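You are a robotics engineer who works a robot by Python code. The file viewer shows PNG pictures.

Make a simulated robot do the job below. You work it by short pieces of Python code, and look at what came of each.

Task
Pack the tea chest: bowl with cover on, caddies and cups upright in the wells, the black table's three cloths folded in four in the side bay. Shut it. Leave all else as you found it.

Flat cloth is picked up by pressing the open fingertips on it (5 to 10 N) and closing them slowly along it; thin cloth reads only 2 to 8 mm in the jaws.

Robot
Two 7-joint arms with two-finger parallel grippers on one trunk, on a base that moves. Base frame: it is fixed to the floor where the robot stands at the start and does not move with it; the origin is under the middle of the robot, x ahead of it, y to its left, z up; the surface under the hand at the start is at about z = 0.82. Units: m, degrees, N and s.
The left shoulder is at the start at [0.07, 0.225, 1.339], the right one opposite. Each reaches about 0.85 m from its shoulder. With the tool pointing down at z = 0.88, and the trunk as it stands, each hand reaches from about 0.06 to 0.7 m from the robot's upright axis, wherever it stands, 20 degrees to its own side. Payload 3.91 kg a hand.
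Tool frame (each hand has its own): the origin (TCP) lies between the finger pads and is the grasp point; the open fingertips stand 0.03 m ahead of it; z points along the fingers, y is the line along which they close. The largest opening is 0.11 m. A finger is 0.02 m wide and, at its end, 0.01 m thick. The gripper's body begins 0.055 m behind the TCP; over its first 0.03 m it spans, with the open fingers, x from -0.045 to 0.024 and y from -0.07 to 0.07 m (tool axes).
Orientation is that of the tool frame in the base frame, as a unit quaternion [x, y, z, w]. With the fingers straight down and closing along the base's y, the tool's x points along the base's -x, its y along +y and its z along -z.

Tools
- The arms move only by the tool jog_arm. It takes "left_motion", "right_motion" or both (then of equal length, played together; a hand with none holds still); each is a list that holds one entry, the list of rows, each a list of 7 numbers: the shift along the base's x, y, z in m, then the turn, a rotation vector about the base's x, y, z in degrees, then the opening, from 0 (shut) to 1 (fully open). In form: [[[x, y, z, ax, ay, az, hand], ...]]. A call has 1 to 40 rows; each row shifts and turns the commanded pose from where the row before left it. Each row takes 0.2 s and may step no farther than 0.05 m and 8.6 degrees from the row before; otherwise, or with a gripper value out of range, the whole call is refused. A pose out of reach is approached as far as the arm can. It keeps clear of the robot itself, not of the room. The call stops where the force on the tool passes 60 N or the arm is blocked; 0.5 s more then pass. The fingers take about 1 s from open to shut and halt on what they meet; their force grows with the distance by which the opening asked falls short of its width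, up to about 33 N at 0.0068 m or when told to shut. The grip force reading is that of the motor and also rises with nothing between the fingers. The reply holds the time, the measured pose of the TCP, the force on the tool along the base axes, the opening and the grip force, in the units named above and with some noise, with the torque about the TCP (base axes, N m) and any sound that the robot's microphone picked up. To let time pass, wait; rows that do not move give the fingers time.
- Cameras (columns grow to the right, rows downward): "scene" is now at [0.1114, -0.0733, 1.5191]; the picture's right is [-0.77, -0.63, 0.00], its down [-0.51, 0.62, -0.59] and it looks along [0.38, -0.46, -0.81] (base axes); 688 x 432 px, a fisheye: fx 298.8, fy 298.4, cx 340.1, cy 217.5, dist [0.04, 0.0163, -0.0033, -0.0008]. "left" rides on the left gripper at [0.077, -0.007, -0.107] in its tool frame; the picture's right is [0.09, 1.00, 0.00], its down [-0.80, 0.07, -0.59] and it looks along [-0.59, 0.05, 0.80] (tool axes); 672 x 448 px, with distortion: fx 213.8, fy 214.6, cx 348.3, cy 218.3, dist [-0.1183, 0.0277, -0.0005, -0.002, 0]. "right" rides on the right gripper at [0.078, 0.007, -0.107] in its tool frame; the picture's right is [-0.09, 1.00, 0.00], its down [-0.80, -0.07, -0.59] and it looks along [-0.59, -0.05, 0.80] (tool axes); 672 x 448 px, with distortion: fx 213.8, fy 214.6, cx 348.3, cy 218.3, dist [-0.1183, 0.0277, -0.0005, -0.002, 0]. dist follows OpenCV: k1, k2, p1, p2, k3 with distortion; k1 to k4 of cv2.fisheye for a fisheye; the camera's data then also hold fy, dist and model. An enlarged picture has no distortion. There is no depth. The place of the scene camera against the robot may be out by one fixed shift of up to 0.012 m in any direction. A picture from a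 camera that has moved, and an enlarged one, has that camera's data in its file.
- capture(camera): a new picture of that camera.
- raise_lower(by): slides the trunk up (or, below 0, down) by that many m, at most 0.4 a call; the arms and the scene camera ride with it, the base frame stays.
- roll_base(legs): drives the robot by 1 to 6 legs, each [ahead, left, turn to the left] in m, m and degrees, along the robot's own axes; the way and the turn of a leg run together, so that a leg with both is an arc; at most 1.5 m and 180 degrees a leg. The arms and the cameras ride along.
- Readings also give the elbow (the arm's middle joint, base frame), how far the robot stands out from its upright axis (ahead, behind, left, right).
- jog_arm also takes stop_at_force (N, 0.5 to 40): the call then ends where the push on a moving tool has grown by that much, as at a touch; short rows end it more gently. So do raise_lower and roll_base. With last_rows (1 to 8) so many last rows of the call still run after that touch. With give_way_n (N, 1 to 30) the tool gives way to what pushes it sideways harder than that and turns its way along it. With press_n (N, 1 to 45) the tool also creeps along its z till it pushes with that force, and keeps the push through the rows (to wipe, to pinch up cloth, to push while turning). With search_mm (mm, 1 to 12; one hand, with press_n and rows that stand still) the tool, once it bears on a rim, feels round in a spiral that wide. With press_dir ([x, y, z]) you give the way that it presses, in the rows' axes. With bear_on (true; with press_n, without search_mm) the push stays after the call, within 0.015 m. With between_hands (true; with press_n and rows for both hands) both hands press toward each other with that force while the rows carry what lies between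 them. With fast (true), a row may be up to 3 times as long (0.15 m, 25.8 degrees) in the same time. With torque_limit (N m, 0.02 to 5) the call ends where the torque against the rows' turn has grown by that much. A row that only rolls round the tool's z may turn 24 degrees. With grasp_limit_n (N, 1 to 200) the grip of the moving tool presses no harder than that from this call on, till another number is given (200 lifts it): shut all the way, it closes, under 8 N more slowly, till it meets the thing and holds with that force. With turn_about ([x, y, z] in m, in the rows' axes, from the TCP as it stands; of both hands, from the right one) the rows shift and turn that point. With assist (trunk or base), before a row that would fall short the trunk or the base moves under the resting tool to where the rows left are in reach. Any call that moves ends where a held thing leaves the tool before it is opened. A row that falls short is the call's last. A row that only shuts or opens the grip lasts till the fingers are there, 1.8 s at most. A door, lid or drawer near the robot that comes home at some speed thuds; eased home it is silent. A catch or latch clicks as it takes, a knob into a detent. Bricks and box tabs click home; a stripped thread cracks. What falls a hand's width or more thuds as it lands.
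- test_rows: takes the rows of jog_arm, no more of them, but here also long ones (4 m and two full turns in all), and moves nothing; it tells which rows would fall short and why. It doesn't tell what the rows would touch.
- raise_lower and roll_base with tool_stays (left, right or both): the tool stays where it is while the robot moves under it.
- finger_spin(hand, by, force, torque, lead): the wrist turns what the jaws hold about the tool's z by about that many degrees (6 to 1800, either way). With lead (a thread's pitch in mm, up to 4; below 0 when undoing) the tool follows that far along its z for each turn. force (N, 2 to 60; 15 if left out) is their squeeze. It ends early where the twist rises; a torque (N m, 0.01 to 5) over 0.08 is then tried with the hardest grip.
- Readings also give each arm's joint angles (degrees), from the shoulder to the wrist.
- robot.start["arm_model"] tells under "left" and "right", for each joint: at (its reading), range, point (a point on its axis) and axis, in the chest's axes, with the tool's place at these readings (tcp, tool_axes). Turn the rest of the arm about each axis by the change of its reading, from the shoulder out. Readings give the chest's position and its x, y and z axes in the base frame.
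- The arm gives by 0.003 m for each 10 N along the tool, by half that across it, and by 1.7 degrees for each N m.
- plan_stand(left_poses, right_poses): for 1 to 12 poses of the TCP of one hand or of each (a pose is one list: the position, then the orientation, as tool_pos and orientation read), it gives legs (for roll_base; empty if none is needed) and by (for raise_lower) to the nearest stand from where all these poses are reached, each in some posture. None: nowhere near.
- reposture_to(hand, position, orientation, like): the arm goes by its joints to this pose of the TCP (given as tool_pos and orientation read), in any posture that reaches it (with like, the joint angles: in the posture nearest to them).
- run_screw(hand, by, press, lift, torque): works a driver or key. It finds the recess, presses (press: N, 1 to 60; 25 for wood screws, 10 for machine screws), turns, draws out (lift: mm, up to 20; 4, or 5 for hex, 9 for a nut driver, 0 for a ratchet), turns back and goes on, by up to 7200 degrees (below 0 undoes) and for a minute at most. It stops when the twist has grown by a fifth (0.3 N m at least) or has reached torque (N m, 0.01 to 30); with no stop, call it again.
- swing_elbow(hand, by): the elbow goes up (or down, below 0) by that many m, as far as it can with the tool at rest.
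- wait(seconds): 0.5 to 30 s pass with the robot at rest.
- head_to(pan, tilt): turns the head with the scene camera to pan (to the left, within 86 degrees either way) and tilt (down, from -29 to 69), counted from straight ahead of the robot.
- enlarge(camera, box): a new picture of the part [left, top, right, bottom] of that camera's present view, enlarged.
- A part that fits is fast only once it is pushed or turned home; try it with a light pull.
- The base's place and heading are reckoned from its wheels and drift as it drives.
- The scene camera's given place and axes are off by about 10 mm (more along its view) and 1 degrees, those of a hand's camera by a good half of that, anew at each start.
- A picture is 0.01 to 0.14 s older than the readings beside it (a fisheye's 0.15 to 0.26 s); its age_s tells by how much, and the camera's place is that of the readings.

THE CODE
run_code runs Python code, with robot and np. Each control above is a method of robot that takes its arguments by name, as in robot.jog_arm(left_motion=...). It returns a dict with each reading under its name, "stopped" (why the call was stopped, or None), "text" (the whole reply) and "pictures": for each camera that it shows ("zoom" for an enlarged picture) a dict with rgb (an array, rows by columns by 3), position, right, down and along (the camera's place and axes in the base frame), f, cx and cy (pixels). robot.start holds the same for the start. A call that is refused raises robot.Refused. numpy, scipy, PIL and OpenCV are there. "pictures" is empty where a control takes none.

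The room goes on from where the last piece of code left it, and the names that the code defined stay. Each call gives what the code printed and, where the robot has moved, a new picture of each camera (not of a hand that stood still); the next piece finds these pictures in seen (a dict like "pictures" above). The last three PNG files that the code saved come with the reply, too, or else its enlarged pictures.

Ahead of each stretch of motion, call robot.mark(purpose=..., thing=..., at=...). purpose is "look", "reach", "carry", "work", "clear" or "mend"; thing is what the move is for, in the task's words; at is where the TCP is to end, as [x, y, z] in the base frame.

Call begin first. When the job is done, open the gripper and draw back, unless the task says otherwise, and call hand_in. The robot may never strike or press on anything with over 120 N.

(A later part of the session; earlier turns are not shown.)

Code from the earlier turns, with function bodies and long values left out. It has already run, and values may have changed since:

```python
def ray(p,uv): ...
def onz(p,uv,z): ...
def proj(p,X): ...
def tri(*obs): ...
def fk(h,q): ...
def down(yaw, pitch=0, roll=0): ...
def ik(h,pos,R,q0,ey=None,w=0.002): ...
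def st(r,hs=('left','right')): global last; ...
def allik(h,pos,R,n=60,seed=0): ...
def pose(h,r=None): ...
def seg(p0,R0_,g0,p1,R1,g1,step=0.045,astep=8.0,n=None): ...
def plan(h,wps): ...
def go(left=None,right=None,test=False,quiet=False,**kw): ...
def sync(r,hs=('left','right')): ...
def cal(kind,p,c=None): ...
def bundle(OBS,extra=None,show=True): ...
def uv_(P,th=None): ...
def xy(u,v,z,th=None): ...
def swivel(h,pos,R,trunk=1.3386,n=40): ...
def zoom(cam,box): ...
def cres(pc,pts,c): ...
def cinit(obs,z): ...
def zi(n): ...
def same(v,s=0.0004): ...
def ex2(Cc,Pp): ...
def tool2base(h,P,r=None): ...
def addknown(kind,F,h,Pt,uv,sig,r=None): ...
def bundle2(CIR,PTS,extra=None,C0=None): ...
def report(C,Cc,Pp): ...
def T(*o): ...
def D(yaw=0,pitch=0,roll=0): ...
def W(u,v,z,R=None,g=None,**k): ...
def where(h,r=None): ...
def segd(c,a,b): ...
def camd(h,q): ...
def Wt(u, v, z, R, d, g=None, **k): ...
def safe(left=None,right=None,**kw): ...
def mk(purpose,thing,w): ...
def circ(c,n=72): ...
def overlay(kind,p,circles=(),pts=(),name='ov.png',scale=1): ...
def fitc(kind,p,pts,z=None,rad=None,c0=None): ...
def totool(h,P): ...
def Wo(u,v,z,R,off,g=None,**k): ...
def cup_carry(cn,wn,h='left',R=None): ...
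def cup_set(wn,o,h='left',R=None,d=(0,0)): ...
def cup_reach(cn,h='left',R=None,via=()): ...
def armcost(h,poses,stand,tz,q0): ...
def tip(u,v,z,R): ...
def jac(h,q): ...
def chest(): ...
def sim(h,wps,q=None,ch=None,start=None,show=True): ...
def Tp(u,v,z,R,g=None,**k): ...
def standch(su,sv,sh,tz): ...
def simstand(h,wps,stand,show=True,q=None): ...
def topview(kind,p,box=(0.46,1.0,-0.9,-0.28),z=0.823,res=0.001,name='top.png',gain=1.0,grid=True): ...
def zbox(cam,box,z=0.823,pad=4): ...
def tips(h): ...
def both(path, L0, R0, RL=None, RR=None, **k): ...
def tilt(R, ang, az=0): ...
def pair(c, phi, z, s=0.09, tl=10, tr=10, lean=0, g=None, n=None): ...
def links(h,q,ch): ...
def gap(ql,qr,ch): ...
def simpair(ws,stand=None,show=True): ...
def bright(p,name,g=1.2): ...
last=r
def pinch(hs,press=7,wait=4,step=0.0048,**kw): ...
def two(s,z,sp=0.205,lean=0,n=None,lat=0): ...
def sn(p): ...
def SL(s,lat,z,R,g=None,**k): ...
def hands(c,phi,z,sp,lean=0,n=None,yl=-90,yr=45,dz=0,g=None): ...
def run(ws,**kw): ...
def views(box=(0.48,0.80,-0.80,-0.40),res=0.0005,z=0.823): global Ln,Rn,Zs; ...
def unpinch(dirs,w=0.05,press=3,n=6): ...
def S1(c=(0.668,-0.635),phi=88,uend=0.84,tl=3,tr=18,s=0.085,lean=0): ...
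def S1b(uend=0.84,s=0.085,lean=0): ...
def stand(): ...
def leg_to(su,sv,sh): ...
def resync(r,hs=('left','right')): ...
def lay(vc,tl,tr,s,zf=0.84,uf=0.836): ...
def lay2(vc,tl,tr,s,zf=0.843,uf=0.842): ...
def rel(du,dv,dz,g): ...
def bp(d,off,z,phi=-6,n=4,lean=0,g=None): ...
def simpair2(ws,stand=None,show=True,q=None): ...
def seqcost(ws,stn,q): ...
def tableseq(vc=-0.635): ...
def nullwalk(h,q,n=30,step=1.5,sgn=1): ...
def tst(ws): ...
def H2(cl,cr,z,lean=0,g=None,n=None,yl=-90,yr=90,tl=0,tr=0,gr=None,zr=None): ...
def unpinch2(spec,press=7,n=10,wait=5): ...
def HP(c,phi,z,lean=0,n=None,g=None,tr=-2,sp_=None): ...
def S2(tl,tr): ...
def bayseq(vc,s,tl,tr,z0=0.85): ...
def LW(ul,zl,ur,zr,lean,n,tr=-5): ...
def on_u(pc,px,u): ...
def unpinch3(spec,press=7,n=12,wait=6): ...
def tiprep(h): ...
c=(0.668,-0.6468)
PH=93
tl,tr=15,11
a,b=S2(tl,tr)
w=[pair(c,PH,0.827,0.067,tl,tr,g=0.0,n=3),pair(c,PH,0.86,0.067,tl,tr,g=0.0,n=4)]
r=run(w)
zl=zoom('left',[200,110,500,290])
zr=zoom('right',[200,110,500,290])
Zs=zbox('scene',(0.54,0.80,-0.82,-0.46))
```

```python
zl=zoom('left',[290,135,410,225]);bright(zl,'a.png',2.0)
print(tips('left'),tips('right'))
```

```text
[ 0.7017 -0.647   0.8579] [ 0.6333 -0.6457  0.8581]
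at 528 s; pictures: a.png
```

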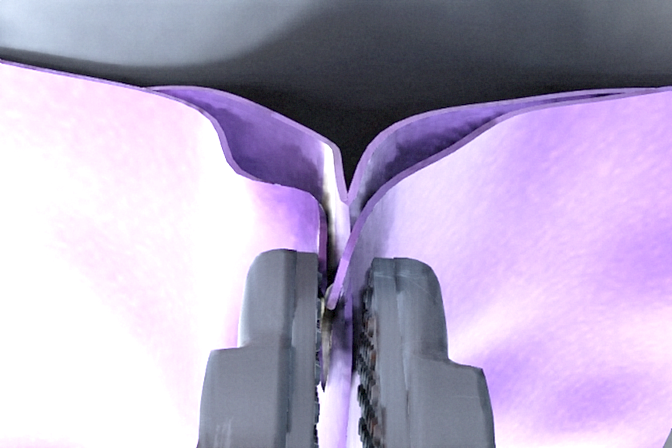

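```python
pc=cal('left',zl)
for px in [(347,203),(333,305),(335,145),(180,88),(640,90)]:
    print(px,[np.round(uv_(onz(pc,px,z)),4) for z in (0.825,0.84,0.855,0.87,0.88)])
```

```text
(347, 203) [array([[ 0.6953, -0.6497,  0.825 ]]), array([[ 0.708 , -0.6493,  0.84  ]]), array([[ 0.7206, -0.649 ,  0.855 ]]), array([[ 0.7332, -0.6487,  0.87  ]]), array([[ 0.7416, -0.6484,  0.88  ]])]
(333, 305) [array([[ 0.6686, -0.6479,  0.825 ]]), array([[ 0.6839, -0.6478,  0.84  ]]), array([[ 0.6992, -0.6476,  0.855 ]]), array([[ 0.7145, -0.6475,  0.87  ]]), array([[ 0.7247, -0.6474,  0.88  ]])]
(335, 145) [array([[ 0.7081, -0.647 ,  0.825 ]]), array([[ 0.7195, -0.647 ,  0.84  ]]), array([[ 0.7308, -0.6469,  0.855 ]]), array([[ 0.7421, -0.6468,  0.87  ]]), array([[ 0.7497, -0.6468,  0.88  ]])]
(180, 88) [array([[ 0.7184, -0.6209,  0.825 ]]), array([[ 0.7287, -0.6235,  0.84  ]]), array([[ 0.739 , -0.6261,  0.855 ]]), array([[ 0.7493, -0.6286,  0.87  ]]), array([[ 0.7562, -0.6303,  0.88  ]])]
(640, 90) [array([[ 0.7214, -0.6967,  0.825 ]]), array([[ 0.7314, -0.6916,  0.84  ]]), array([[ 0.7414, -0.6866,  0.855 ]]), array([[ 0.7514, -0.6815,  0.87  ]]), array([[ 0.758 , -0.6781,  0.88  ]])]
at 528 s; pictures: none, as the robot has not moved
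```

```python
s=0.066
lift=[pair(c,PH,0.925,s,tl,tr,n=5),pair((0.668,-0.645),70,0.955,s,tl,tr,n=4),pair((0.66,-0.645),48,0.968,s,tl+1,tr-1,n=4)]
if tst(lift):
    mk('work','purple cloth',lift[-1][0])
    r=run(lift,grasp_limit_n=200)
    zl=zoom('left',[200,110,500,290]);zr=zoom('right',[200,110,500,290])
    bright(zl,'a.png',1.6);bright(zr,'b.png',1.5)
    zs=zbox('scene',(0.56,0.78,-0.76,-0.52),z=0.9);bright(zs,'c.png',1.3)
```

```text
13 every row is in reach
t=531.4 stopped=None
 left pos [ 0.3874 -0.8421  0.9951] F [-3.5 -1.2 -1.4] w 0.0065 gf 9.9 elbow [ 0.591 -0.578  1.321] q [ 73.  23. -99.  97. -65.  -6.  44.]
 right pos [ 0.3098 -0.8664  0.9963] F [0.9 1.2 0.7] w 0.0030 gf 33.4 elbow [-0.045 -0.727  1.116] q [-18.   2. -23. 122.   6. -97. -46.] | ["left joints allow a turn about the tool's z of: [240.0, -130.0]", "right joints allow a turn about the tool's z of: [20.0, -90.0]"]
at 532 s; pictures: scene, right, left, a.png, b.png, c.png
```

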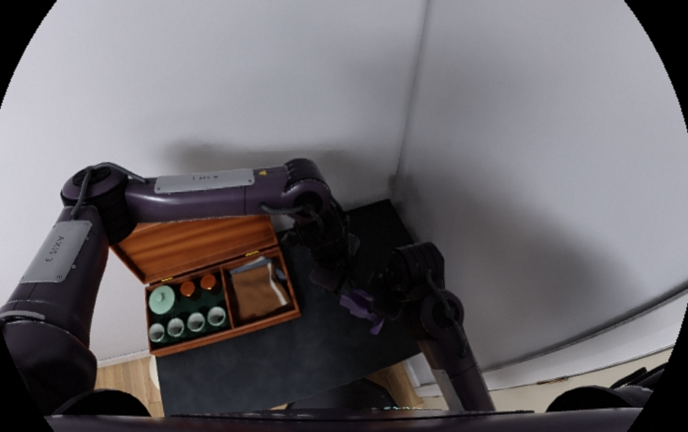

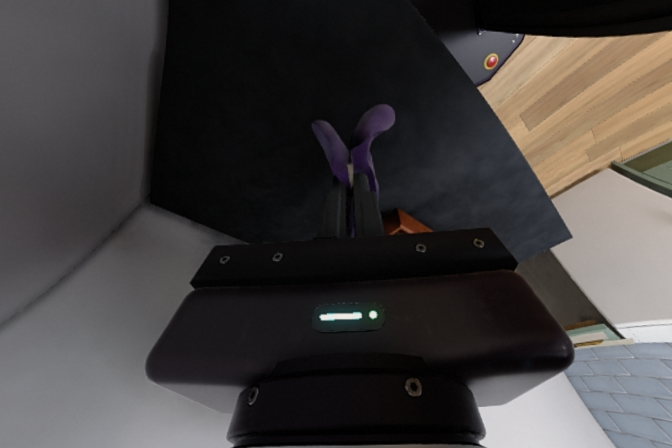

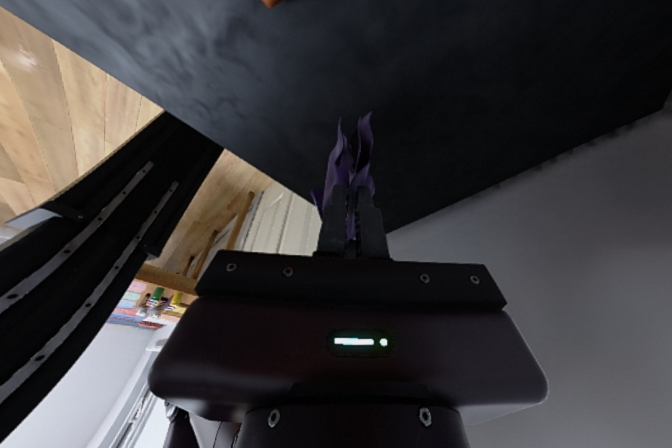

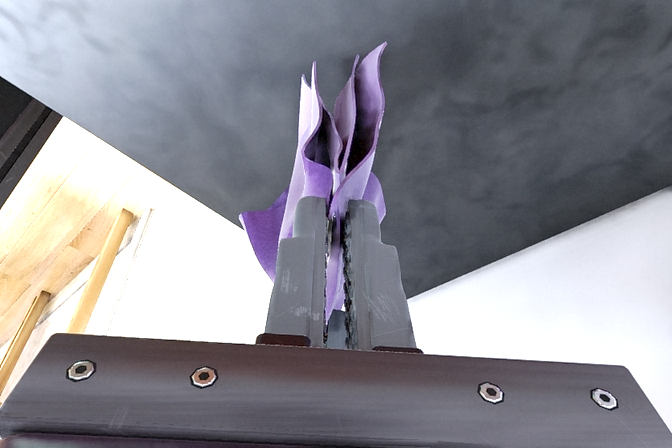

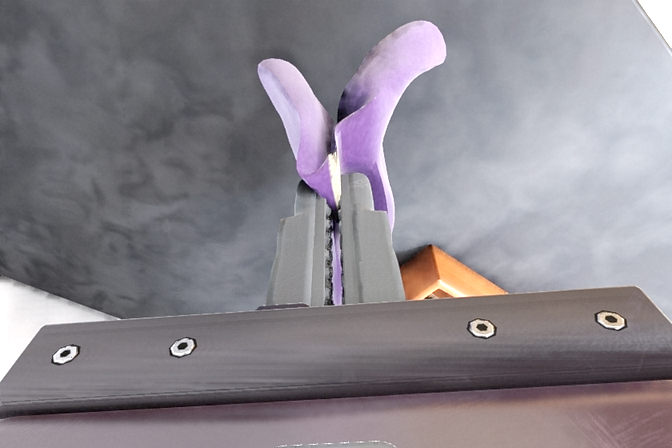

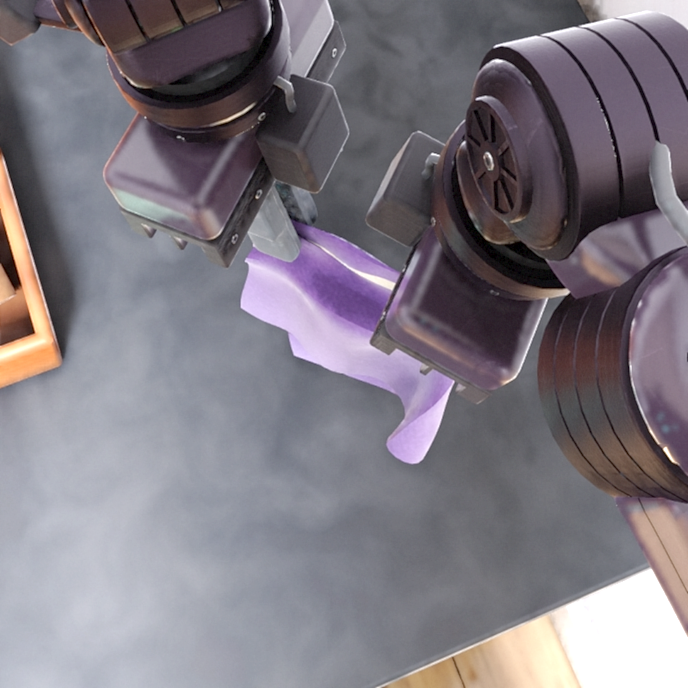

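```python
L=leg_to(0.33,-0.425,6);print(L)
robot.mark(purpose='carry',thing='purple cloth',at=[float(x) for x in xy(0.72,-0.42,0.99)])
r=robot.roll_base(legs=[L]);st(r);sync(r)
print(tips('left'),tips('right'),stand())
zs=zbox('scene',(0.62,0.98,-0.54,-0.28),z=0.86);bright(zs,'a.png',1.2)
zl=zoom('left',[200,110,500,290]);zr=zoom('right',[200,110,500,290])
bright(zl,'b.png',1.6);bright(zr,'c.png',1.5)
```

```text
[-0.011052985414471373, 0.04938776683985097, 26.8]
t=534.7 stopped=None
 left pos [ 0.4979 -0.6418  0.995 ] F [-2.  -1.6 -0.5] w 0.0065 gf 9.9 elbow [ 0.558 -0.313  1.321] q [ 73.  23. -99.  97. -65.  -6.  44.]
 right pos [ 0.4405 -0.6988  0.9956] F [0.6 0.8 1.7] w 0.0030 gf 33.2 elbow [ 0.061 -0.737  1.116] q [-18.   2. -23. 122.   6. -97. -46.] | []
[ 0.7102 -0.3963  0.9661] [ 0.6854 -0.4594  0.966 ] (np.float64(0.3348), np.float64(-0.4241), 6.1)
at 535 s; pictures: scene, right, left, a.png, b.png, c.png
```

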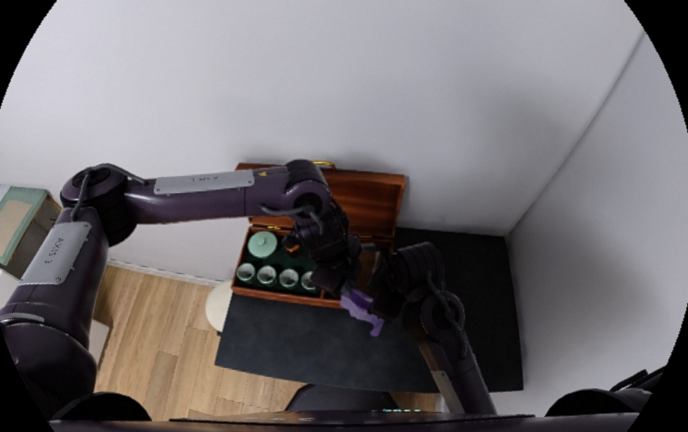

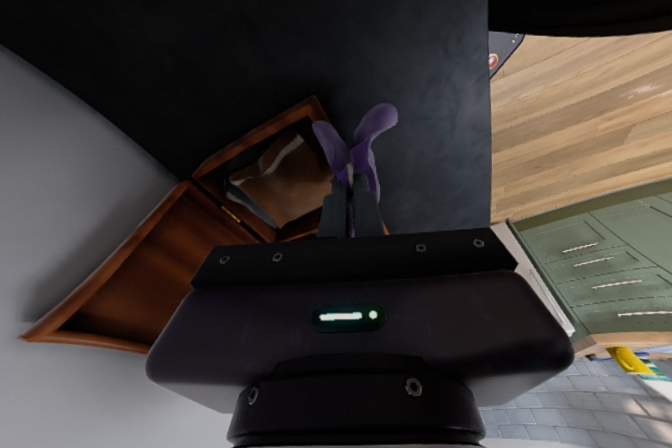

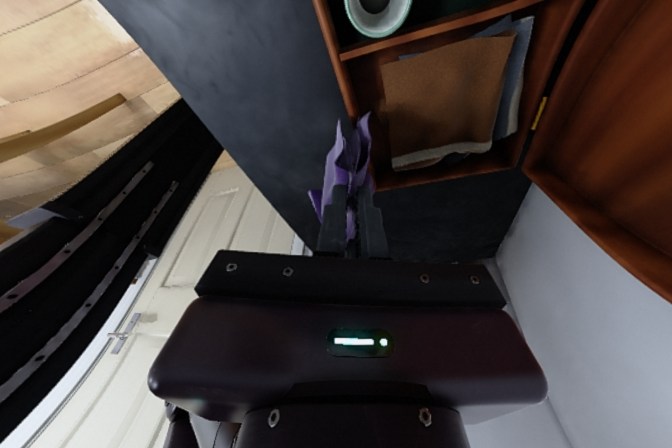

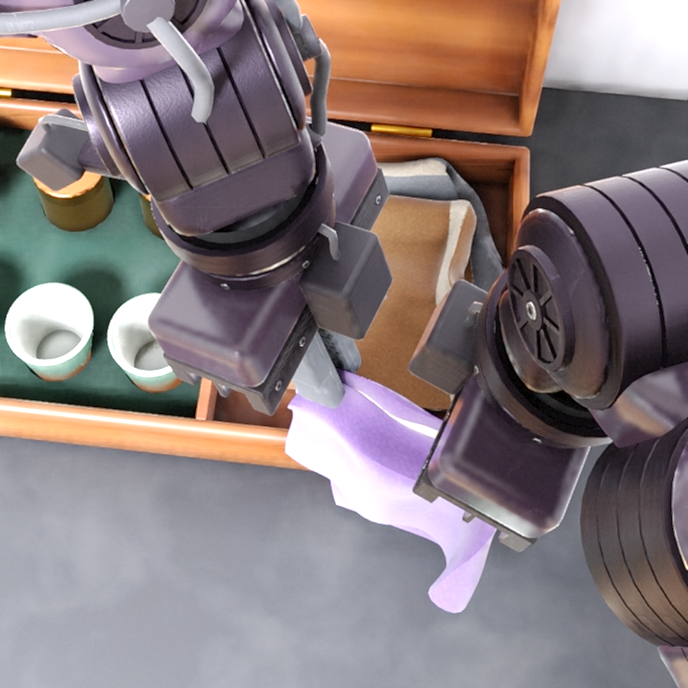

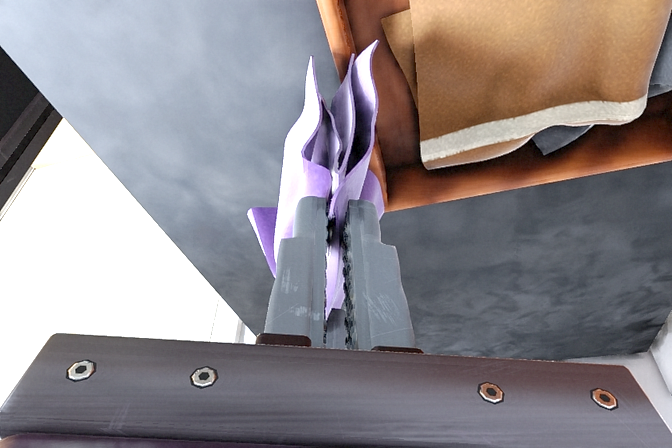

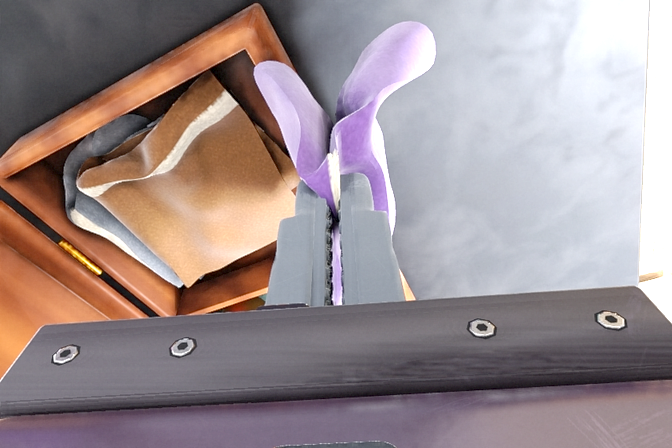

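```python
Ln=robot.capture(camera='left')['pictures']['left'];Rn=robot.capture(camera='right')['pictures']['right']
bx=(0.66,0.96,-0.54,-0.28)
topview('left',Ln,name='a.png',res=0.0004,box=bx,gain=1.5,z=0.8615);topview('right',Rn,name='b.png',res=0.0004,box=bx,gain=1.5,z=0.8615)
topview('scene',zs,name='c.png',res=0.0004,box=bx,gain=1.0,z=0.8615)
```

```text
at 535 s; pictures: a.png, b.png, c.png
```

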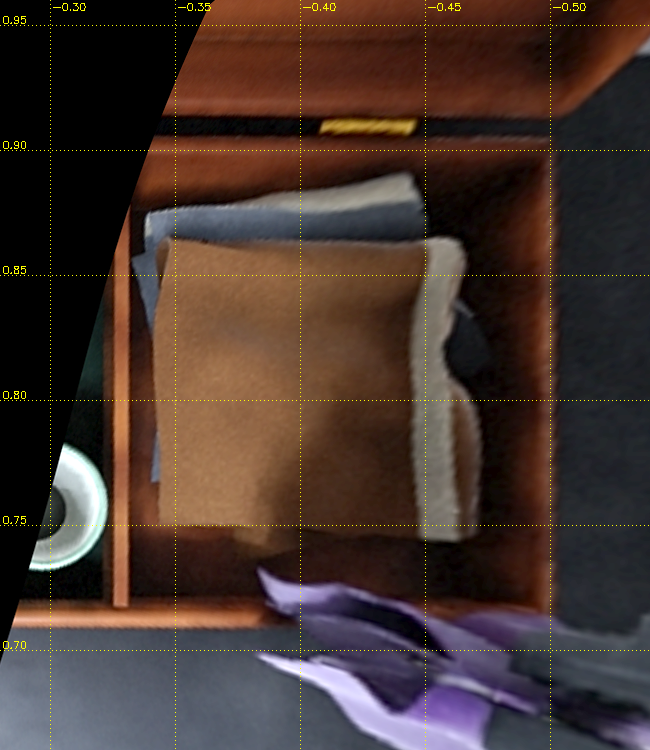

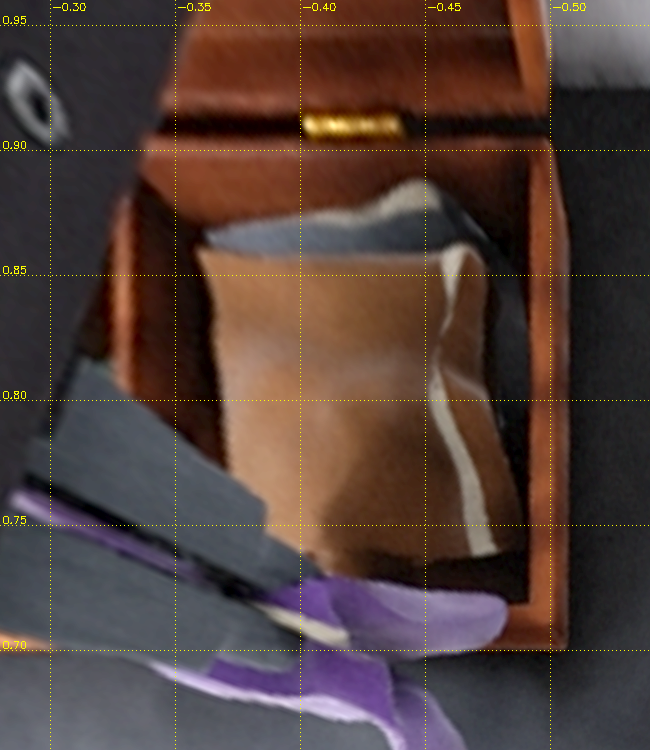

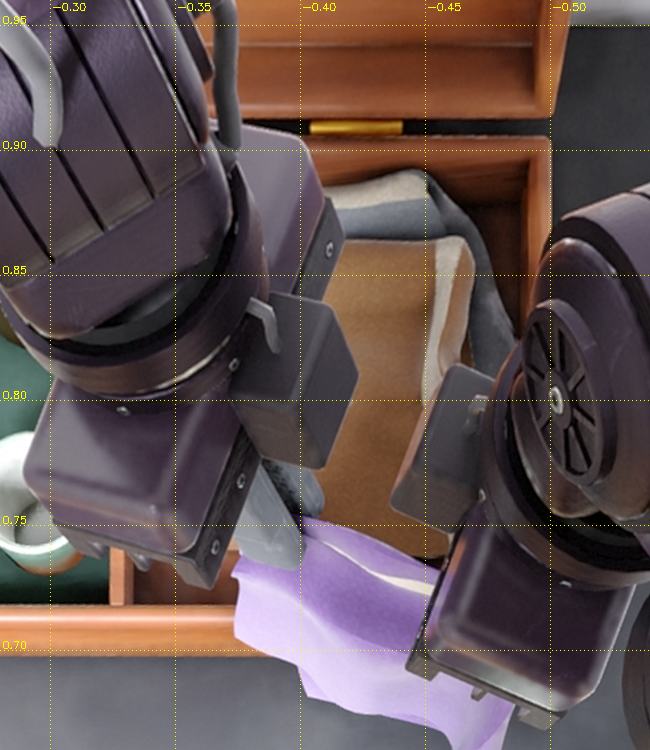

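```python
s=0.0675;tl,tr=19,7
ws=bayseq(-0.410,s,tl,tr)
if tst(ws[:3]):
    mk('carry','purple cloth',ws[2][0])
    r=run(ws[:3])
    print(tips('left'),tips('right'))
    zs=zbox('scene',(0.62,0.92,-0.54,-0.28),z=0.87);bright(zs,'a.png',1.2)
    zl=zoom('left',[200,90,500,290]);zr=zoom('right',[200,90,500,290])
    bright(zl,'b.png',1.6);bright(zr,'c.png',1.5)
```

```text
11 every row is in reach
t=538.5 stopped=None
 left pos [ 0.5358 -0.6339  0.95  ] F [-3.4 -2.  -1. ] w 0.0065 gf 9.3 elbow [ 0.545 -0.283  1.294] q [ 66.  28. -98.  92. -54. -10.  51.]
 right pos [ 0.5036 -0.708   0.9515] F [1.2 2.1 0.8] w 0.0030 gf 33.3 elbow [ 0.131 -0.722  1.109] q [ -6.  -5. -17. 103.  -3. -95. -64.] | ["left joints allow a turn about the tool's z of: [250.0, -140.0]", "right joints allow a turn about the tool's z of: [50.0, -60.0]"]
[ 0.7448 -0.3762  0.9216] [ 0.745  -0.4435  0.9217]
at 539 s; pictures: scene, right, left, a.png, b.png, c.png
```

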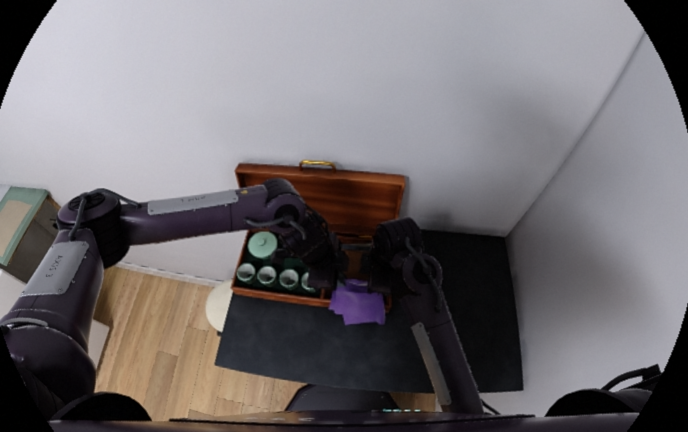

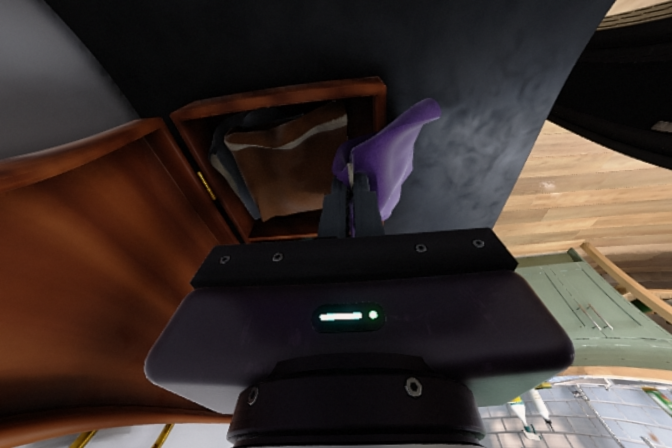

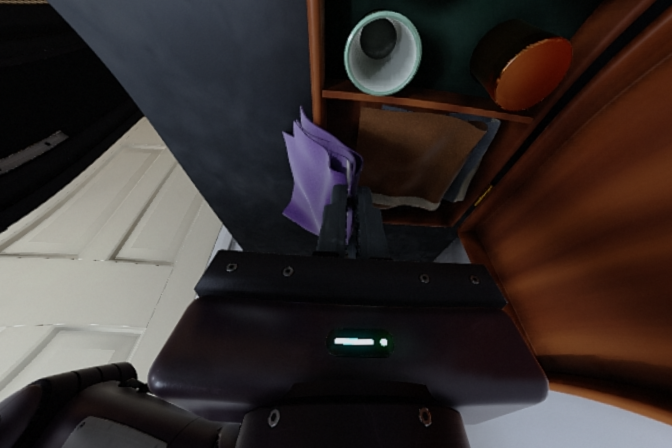

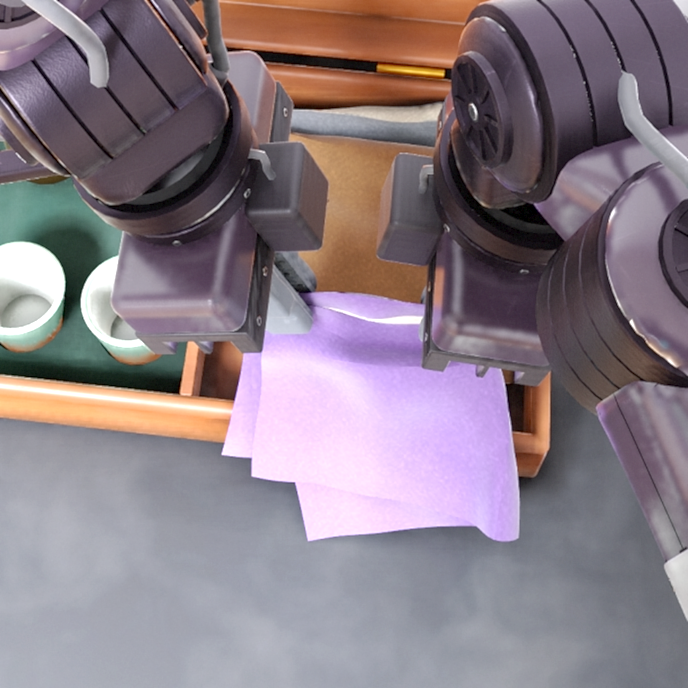

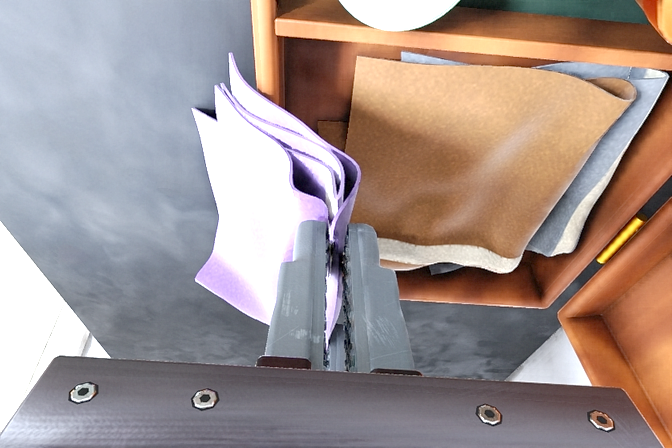

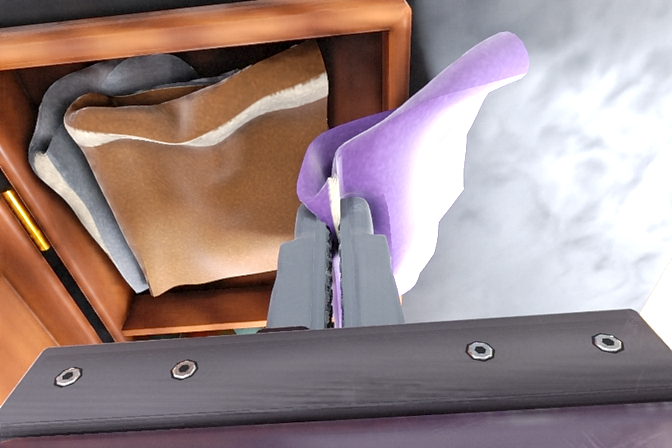

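```python
pS,pL,pR=cal('scene',zs),cal('left',zl),cal('right',zr)
print('low left',T((pS,(222,456)),(pL,(231,53))))
print('top left',T((pS,(251,477)),(pL,(217,84))))
print('2nd left',T((pS,(307,541)),(pL,(192,107))))
print('fold corner',T((pS,(515,539)),(pL,(195,280))),T((pS,(515,539)),(pR,(512,33))))
```

```text
low left (array([ 0.6966, -0.3484,  0.8443]), [0.0009, 0.0009])
top left (array([ 0.6885, -0.3634,  0.8435]), [0.0009, 0.0009])
2nd left (array([ 0.6674, -0.3924,  0.82  ]), [0.0005, 0.0005])
fold corner (array([ 0.6644, -0.4845,  0.87  ]), [0.002, 0.002]) (array([ 0.6688, -0.4857,  0.8617]), [0.0009, 0.0009])
at 539 s; pictures: none, as the robot has not moved
```

```python
vc=-0.405
w=[pair((0.79,vc),0,0.899,s,tl,tr,n=3),pair((0.825,vc),0,0.879,s,tl,tr,2,n=3),pair((0.846,vc),0,0.867,s,tl,tr,3,n=3)]
if tst(w):
    mk('carry','purple cloth',w[-1][0])
    r=run(w)
    print(tips('left'),tips('right'))
    zs=zbox('scene',(0.66,0.92,-0.54,-0.28),z=0.87);bright(zs,'a.png',1.2)
    zl=zoom('left',[170,70,500,290]);zr=zoom('right',[200,70,530,290])
    bright(zl,'b.png',1.5);bright(zr,'c.png',1.5)
```

```text
9 every row is in reach
t=541.0 stopped=None
 left pos [ 0.6297 -0.6689  0.8951] F [-3.7 -1.4  2.4] w 0.0065 gf 9.5 elbow [ 0.539 -0.352  1.276] q [  64.   15. -100.   60.  -49.   -0.   36.]
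 right pos [ 0.5972 -0.7428  0.8962] F [1.3 2.9 0.5] w 0.0030 gf 32.9 elbow [ 0.216 -0.739  1.119] q [ 10.  -7. -12.  76.  -5. -83. -66.] | ["left joints allow a turn about the tool's z of: [240.0, -210.0]", "right joints allow a turn about the tool's z of: [10.0, -250.0]"]
[ 0.8463 -0.3708  0.8668] [ 0.8462 -0.438   0.8665]
at 541 s; pictures: scene, right, left, a.png, b.png, c.png
```

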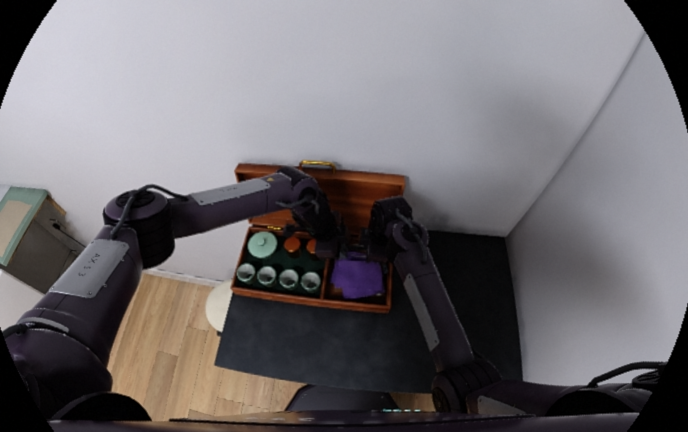

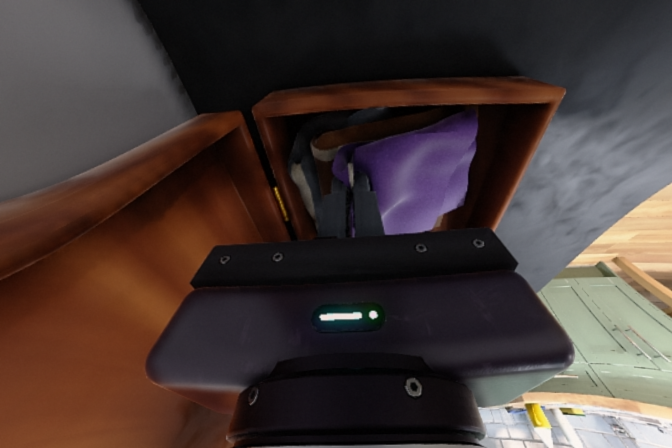

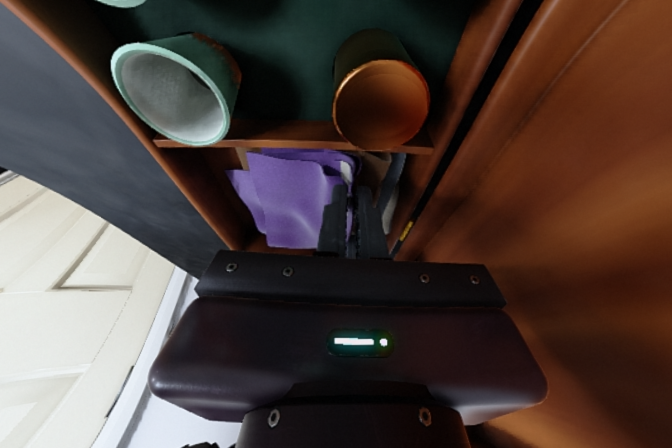

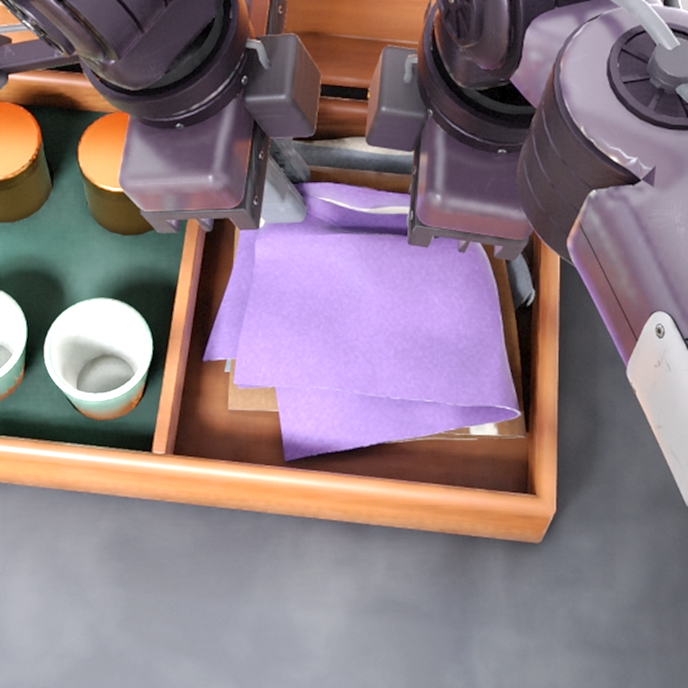

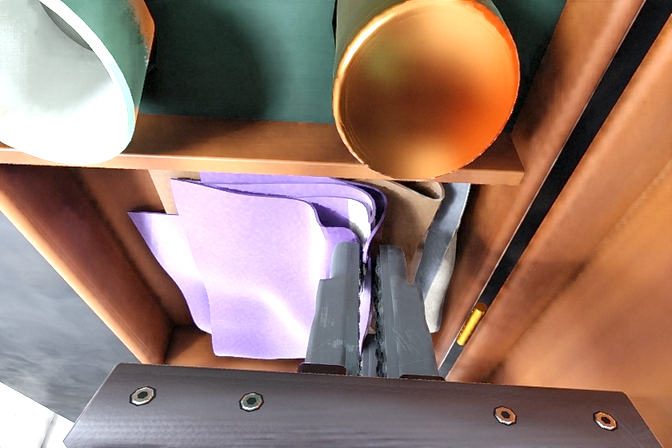

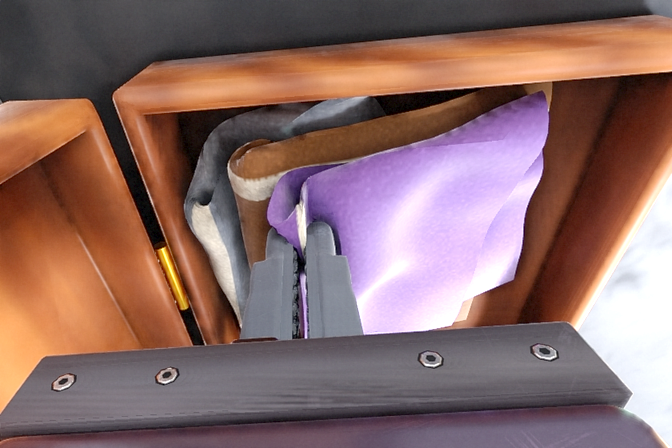

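```python
g2=0.028/0.11
w=[pair((0.850,vc),0,0.862,s,tl,tr,3,g=0.0,n=2),pair((0.862,vc),0,0.862,s,tl,tr,2,g=g2,n=4),pair((0.862,vc),0,0.863,s,tl,tr,2,g=g2,n=2),pair((0.86,vc),0,0.898,s,tl,tr,1,g=g2,n=3),pair((0.825,vc),0,0.945,s+0.01,tl,tr,0,g=g2,n=4)]
if tst(w):
    mk('clear','purple cloth',w[-1][0])
    r=run(w)
    print(tips('left'),tips('right'))
    zs=zbox('scene',(0.68,0.93,-0.54,-0.28),z=0.87);bright(zs,'a.png',1.2)
    zl=zoom('left',[210,70,500,270]);zr=zoom('right',[200,70,490,270])
    bright(zl,'b.png',1.5);bright(zr,'c.png',1.5)
```

```text
15 every row is in reach
t=547.5 stopped=None
 left pos [ 0.613  -0.6562  0.9737] F [-1.5 -1.9  0.5] w 0.0285 gf 0.1 elbow [ 0.555 -0.317  1.314] q [ 71.  22. -96.  77. -58.  -1.  45.]
 right pos [ 0.5762 -0.7391  0.9756] F [ 0.5 -1.1  0.6] w 0.0280 gf 0.0 elbow [ 0.327  -0.9351  1.259 ] q [ 57.  26. -73.  80. -79. -26.  52.] | ["left joints allow a turn about the tool's z of: [250.0, -140.0]", "right joints allow a turn about the tool's z of: [120.0, -260.0]"]
[ 0.8245 -0.3658  0.9454] [ 0.824  -0.4431  0.9458]
at 548 s; pictures: scene, right, left, a.png, b.png, c.png
```

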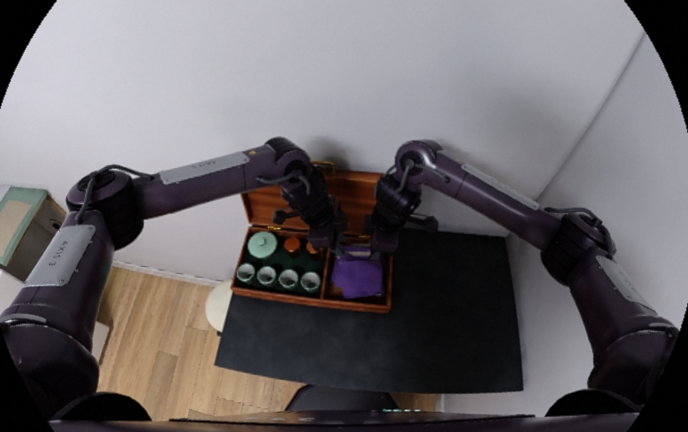

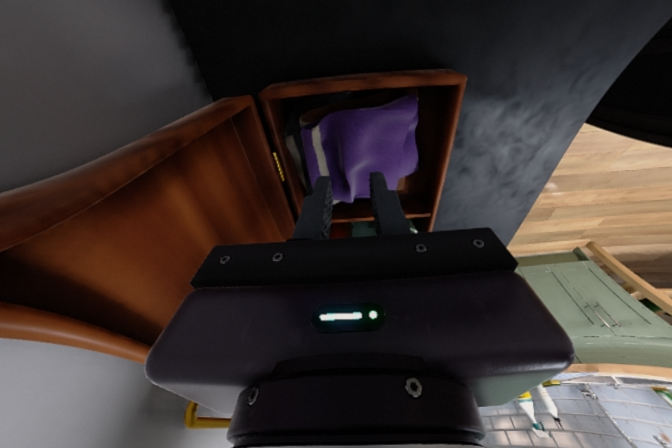

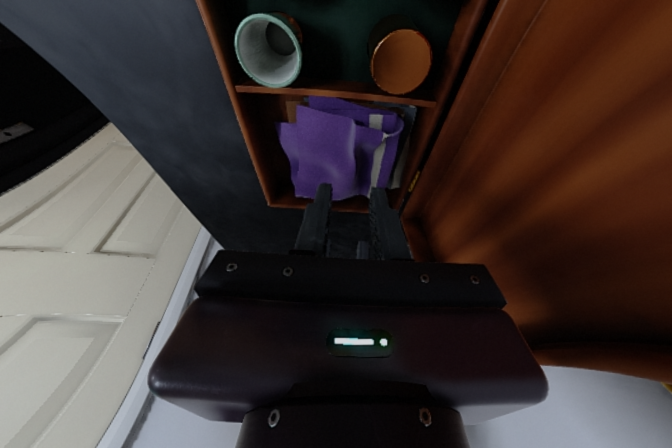

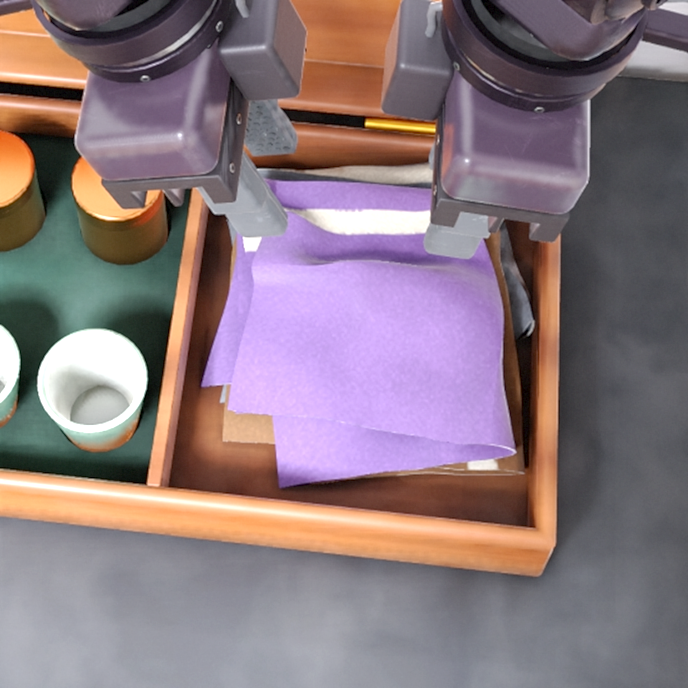

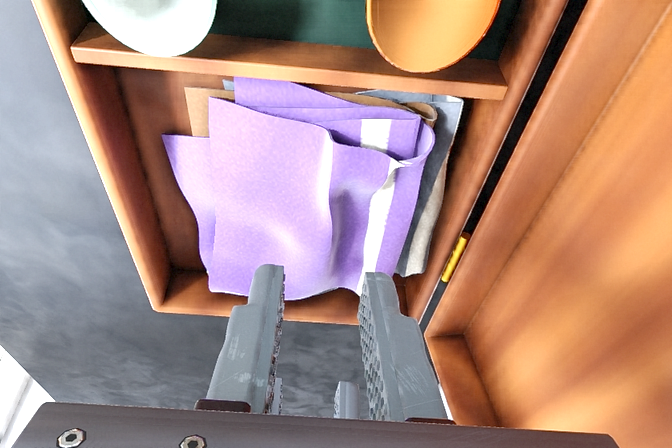

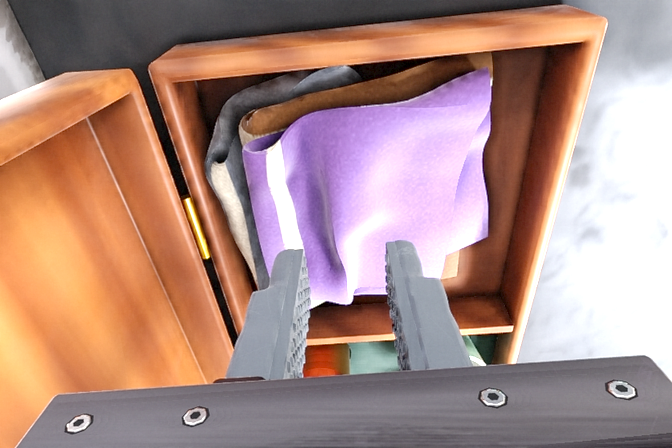

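```python
zl=zoom('left',[270,85,420,205]);zr=zoom('right',[285,80,435,215])
bright(zl,'b.png',1.3);bright(zr,'c.png',1.4)
zs=zbox('scene',(0.715,0.90,-0.495,-0.33),z=0.855);bright(zs,'a.png',1.0)
```

```text
at 548 s; pictures: b.png, c.png, a.png
```

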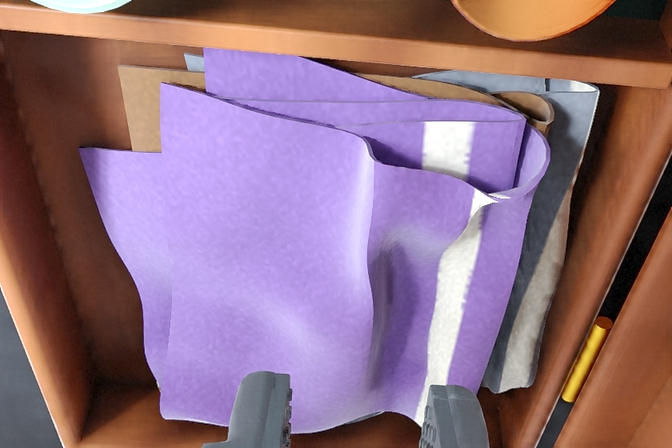

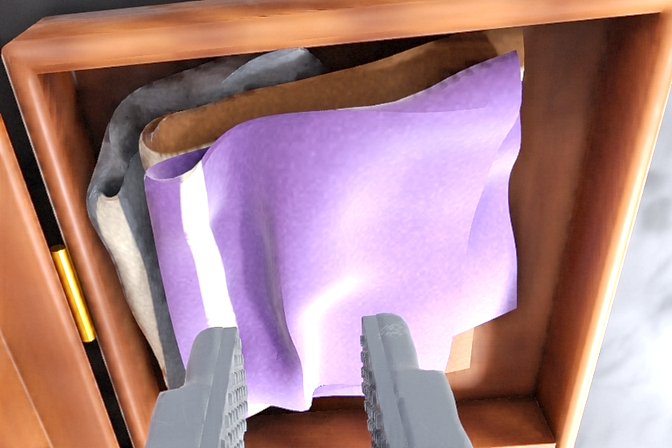

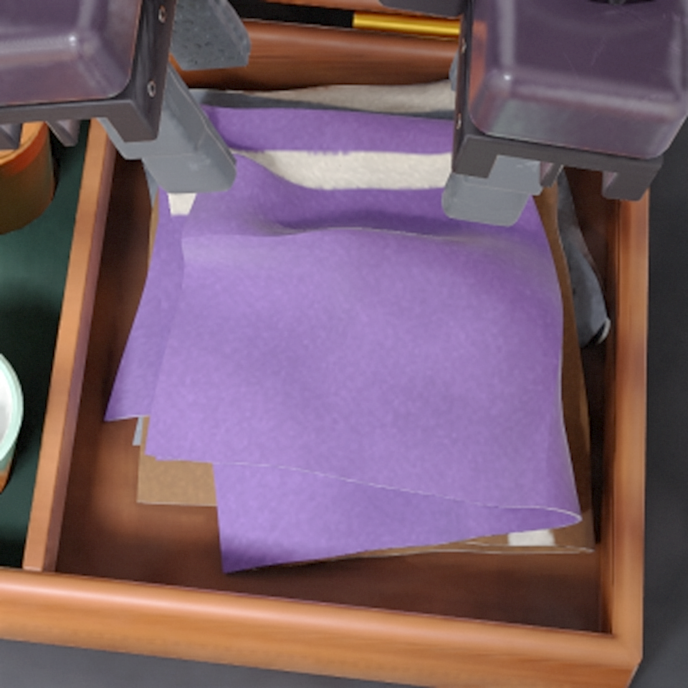

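```python
pS,pL,pR=cal('scene',zs),cal('left',zl),cal('right',zr)
print('top corner',T((pS,(145,455)),(pL,(162,84))))
print('2nd corner',T((pS,(224,573)),(pL,(80,148))),T((pR,(517,309)),(pL,(80,148))))
print('4th corner',np.round(uv_(onz(pS,(106,419),0.838)),4))
print('fold corner',T((pS,(580,519)),(pR,(515,52))))
print('hump left',T((pR,(306,410)),(pL,(368,140))))
print('stripe peak',T((pS,(236,152)),(pL,(483,197))))
print('brown corners',T((pS,(137,502)),(pL,(119,65))),T((pR,(470,368)),(pL,(119,65))))
```

```text
top corner (array([ 0.7652, -0.3544,  0.8366]), [0.0007, 0.0007])
2nd corner (array([ 0.7344, -0.3817,  0.8284]), [0.0005, 0.0005]) (array([ 0.7352, -0.3806,  0.8309]), [0.0004, 0.0004])
4th corner [[ 0.7743 -0.3409  0.838 ]]
fold corner (array([ 0.7543, -0.4831,  0.8512]), [0.001, 0.001])
hump left (array([ 0.8263, -0.3547,  0.8566]), [0.0013, 0.0013])
stripe peak (array([ 0.8611, -0.3716,  0.8531]), [0.0003, 0.0003])
brown corners (array([ 0.7523, -0.3533,  0.8307]), [0.0005, 0.0005]) (array([ 0.7528, -0.3528,  0.8326]), [0.0003, 0.0003])
at 548 s; pictures: none, as the robot has not moved
```

```python
print({k:v for k,v in last.items() if 'elbow' in k or 'chest' in k})
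print(uv_(last['right_elbow']),uv_(last['left_elbow']))
```

```text
{'left_elbow': [0.555, -0.317, 1.314], 'right_elbow': [0.327, -0.9351, 1.259], 'chest position': [0.1418, -0.5235, 1.4075], 'chest axes': [[0.9539, -0.3001, -0.0046], [0.3001, 0.9539, 0.0001], [0.0044, -0.0015, 1.0]]}
[[ 0.674 -0.726  1.259]] [[ 0.6355 -0.0683  1.314 ]]
at 548 s; pictures: none, as the robot has not moved
```

```python
wr=[Tp(0.76,-0.485,0.97,tilt(D(90),7,90),g2,n=3),Tp(0.66,-0.50,0.99,tilt(D(90),7,90),g2,n=4),Tp(0.60,-0.50,1.0,tilt(tilt(D(90),12,90),10,0),g2,n=3)]
sim('right',wr)
RN=tilt(tilt(D(-90),4,-90),-3,0)
wl=[Tp(0.795,-0.372,0.93,tilt(D(-90),16,-90),0.1,n=3),Tp(0.746,-0.396,0.885,tilt(D(-90),7,-90),0.0,n=4),Tp(0.738,-0.402,0.838,RN,0.0,n=3)]
sim('left',wl)
tst(list(zip(wl,wr)))
print(np.round(uv_(RN.apply([0,0,1])),3))
```

```text
right [ 0.76  -0.489  1.   ] [53, 38, -71, 101, -83, -25, 61] wall 0.041 cam 0.114 err 0.000 elb [ 0.27 -0.39 -0.14]
   right [ 0.66  -0.504  1.02 ] [54, 47, -78, 124, -83, -28, 77] wall 0.004 cam 0.114 err 0.000 elb [ 0.25 -0.43 -0.13]
   right [ 0.595 -0.506  1.029] [46, 55, -83, 140, -73, -47, 77] wall -0.028 cam 0.114 err 0.000 elb [ 0.21 -0.45 -0.13]
   worst wall -0.028 cam 0.114 err 0.000
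   left [ 0.795 -0.364  0.959] [70, 21, -98, 80, -59, -6, 49] wall 0.513 cam 0.114 err 0.000 elb [ 0.33  0.32 -0.1 ]
   left [ 0.746 -0.392  0.915] [66, 13, -103, 79, -62, -16, 57] wall 0.461 cam 0.114 err 0.000 elb [ 0.34  0.27 -0.12]
   left [ 0.74  -0.4    0.868] [62, 5, -106, 67, -61, -14, 54] wall 0.443 cam 0.114 err 0.000 elb [ 0.33  0.24 -0.15]
   worst wall 0.443 cam 0.114 err 0.000
10 every row is in reach
[[-0.052 -0.07  -0.996]]
at 548 s; pictures: scene
```

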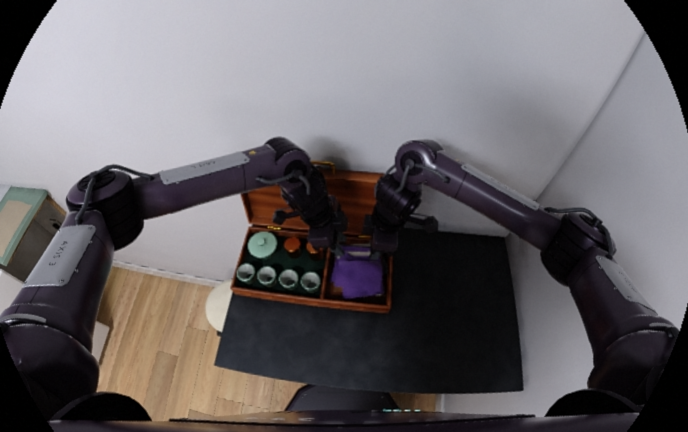

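```python
robot.mark(purpose='clear',thing='purple cloth',at=[float(x) for x in xy(0.62,-0.62,1.0)])
r=robot.swing_elbow(hand='right',by=-0.12);st(r);print(r['text'][:200])
print(uv_(r['right_elbow']),tips('right'))
wr=[Tp(0.78,-0.52,0.965,tilt(D(88),6,88),g2,n=3),Tp(0.69,-0.59,0.975,tilt(D(85),5,85),g2,n=4),Tp(0.63,-0.61,0.975,tilt(tilt(D(85),8,85),8,0),g2,n=3)]
sim('right',wr)
tst(list(zip(wl,wr)))
```

```text
t=548.2 stopped=None
 left pos [ 0.613  -0.6562  0.9734] F [-1.4 -1.6  0.4] w 0.0285 gf 0.0 elbow [ 0.555 -0.316  1.313] q [ 71.  22. -96.  77. -58.  -1.  45.]
 right pos [ 0.576  -0.7386  0.9749] F [0.  0.  1.7] w 0.0280 gf 0.1 elbow [ 0.321 -0.928  1.243] q [ 53.  24. -66.  79. -82. -30.  50.] | ['right hand out of reach, approached as far as the arm can: row 1']
clock: 548.2
left_tool_pos: [0.613, -0.6562, 0.9734]
left_orientation: [0.826, 0.539, -0.139, 0.092]
left_force: [-1.4, -1.6, 0.4]
left_ft_torque: [0.22, -0.14, 0.01]
left_width: 0.0285
left_finger_fo
[[ 0.6657 -0.7219  1.243 ]] [ 0.8236 -0.4427  0.9451]
   right [ 0.78  -0.523  0.995] [51, 41, -68, 98, -83, -25, 56] wall 0.025 cam 0.114 err 0.000 elb [ 0.26 -0.41 -0.14]
   right [ 0.69  -0.593  1.005] [43, 61, -66, 121, -79, -26, 63] wall -0.051 cam 0.114 err 0.000 elb [ 0.18 -0.48 -0.11]
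   right [ 0.626 -0.614  1.004] [31, 79, -69, 137, -55, -36, 52] wall -0.096 cam 0.114 err 0.000 elb [ 0.11 -0.51 -0.06]
   worst wall -0.096 cam 0.114 err 0.000
10 every row is in reach
at 548 s; pictures: scene
```

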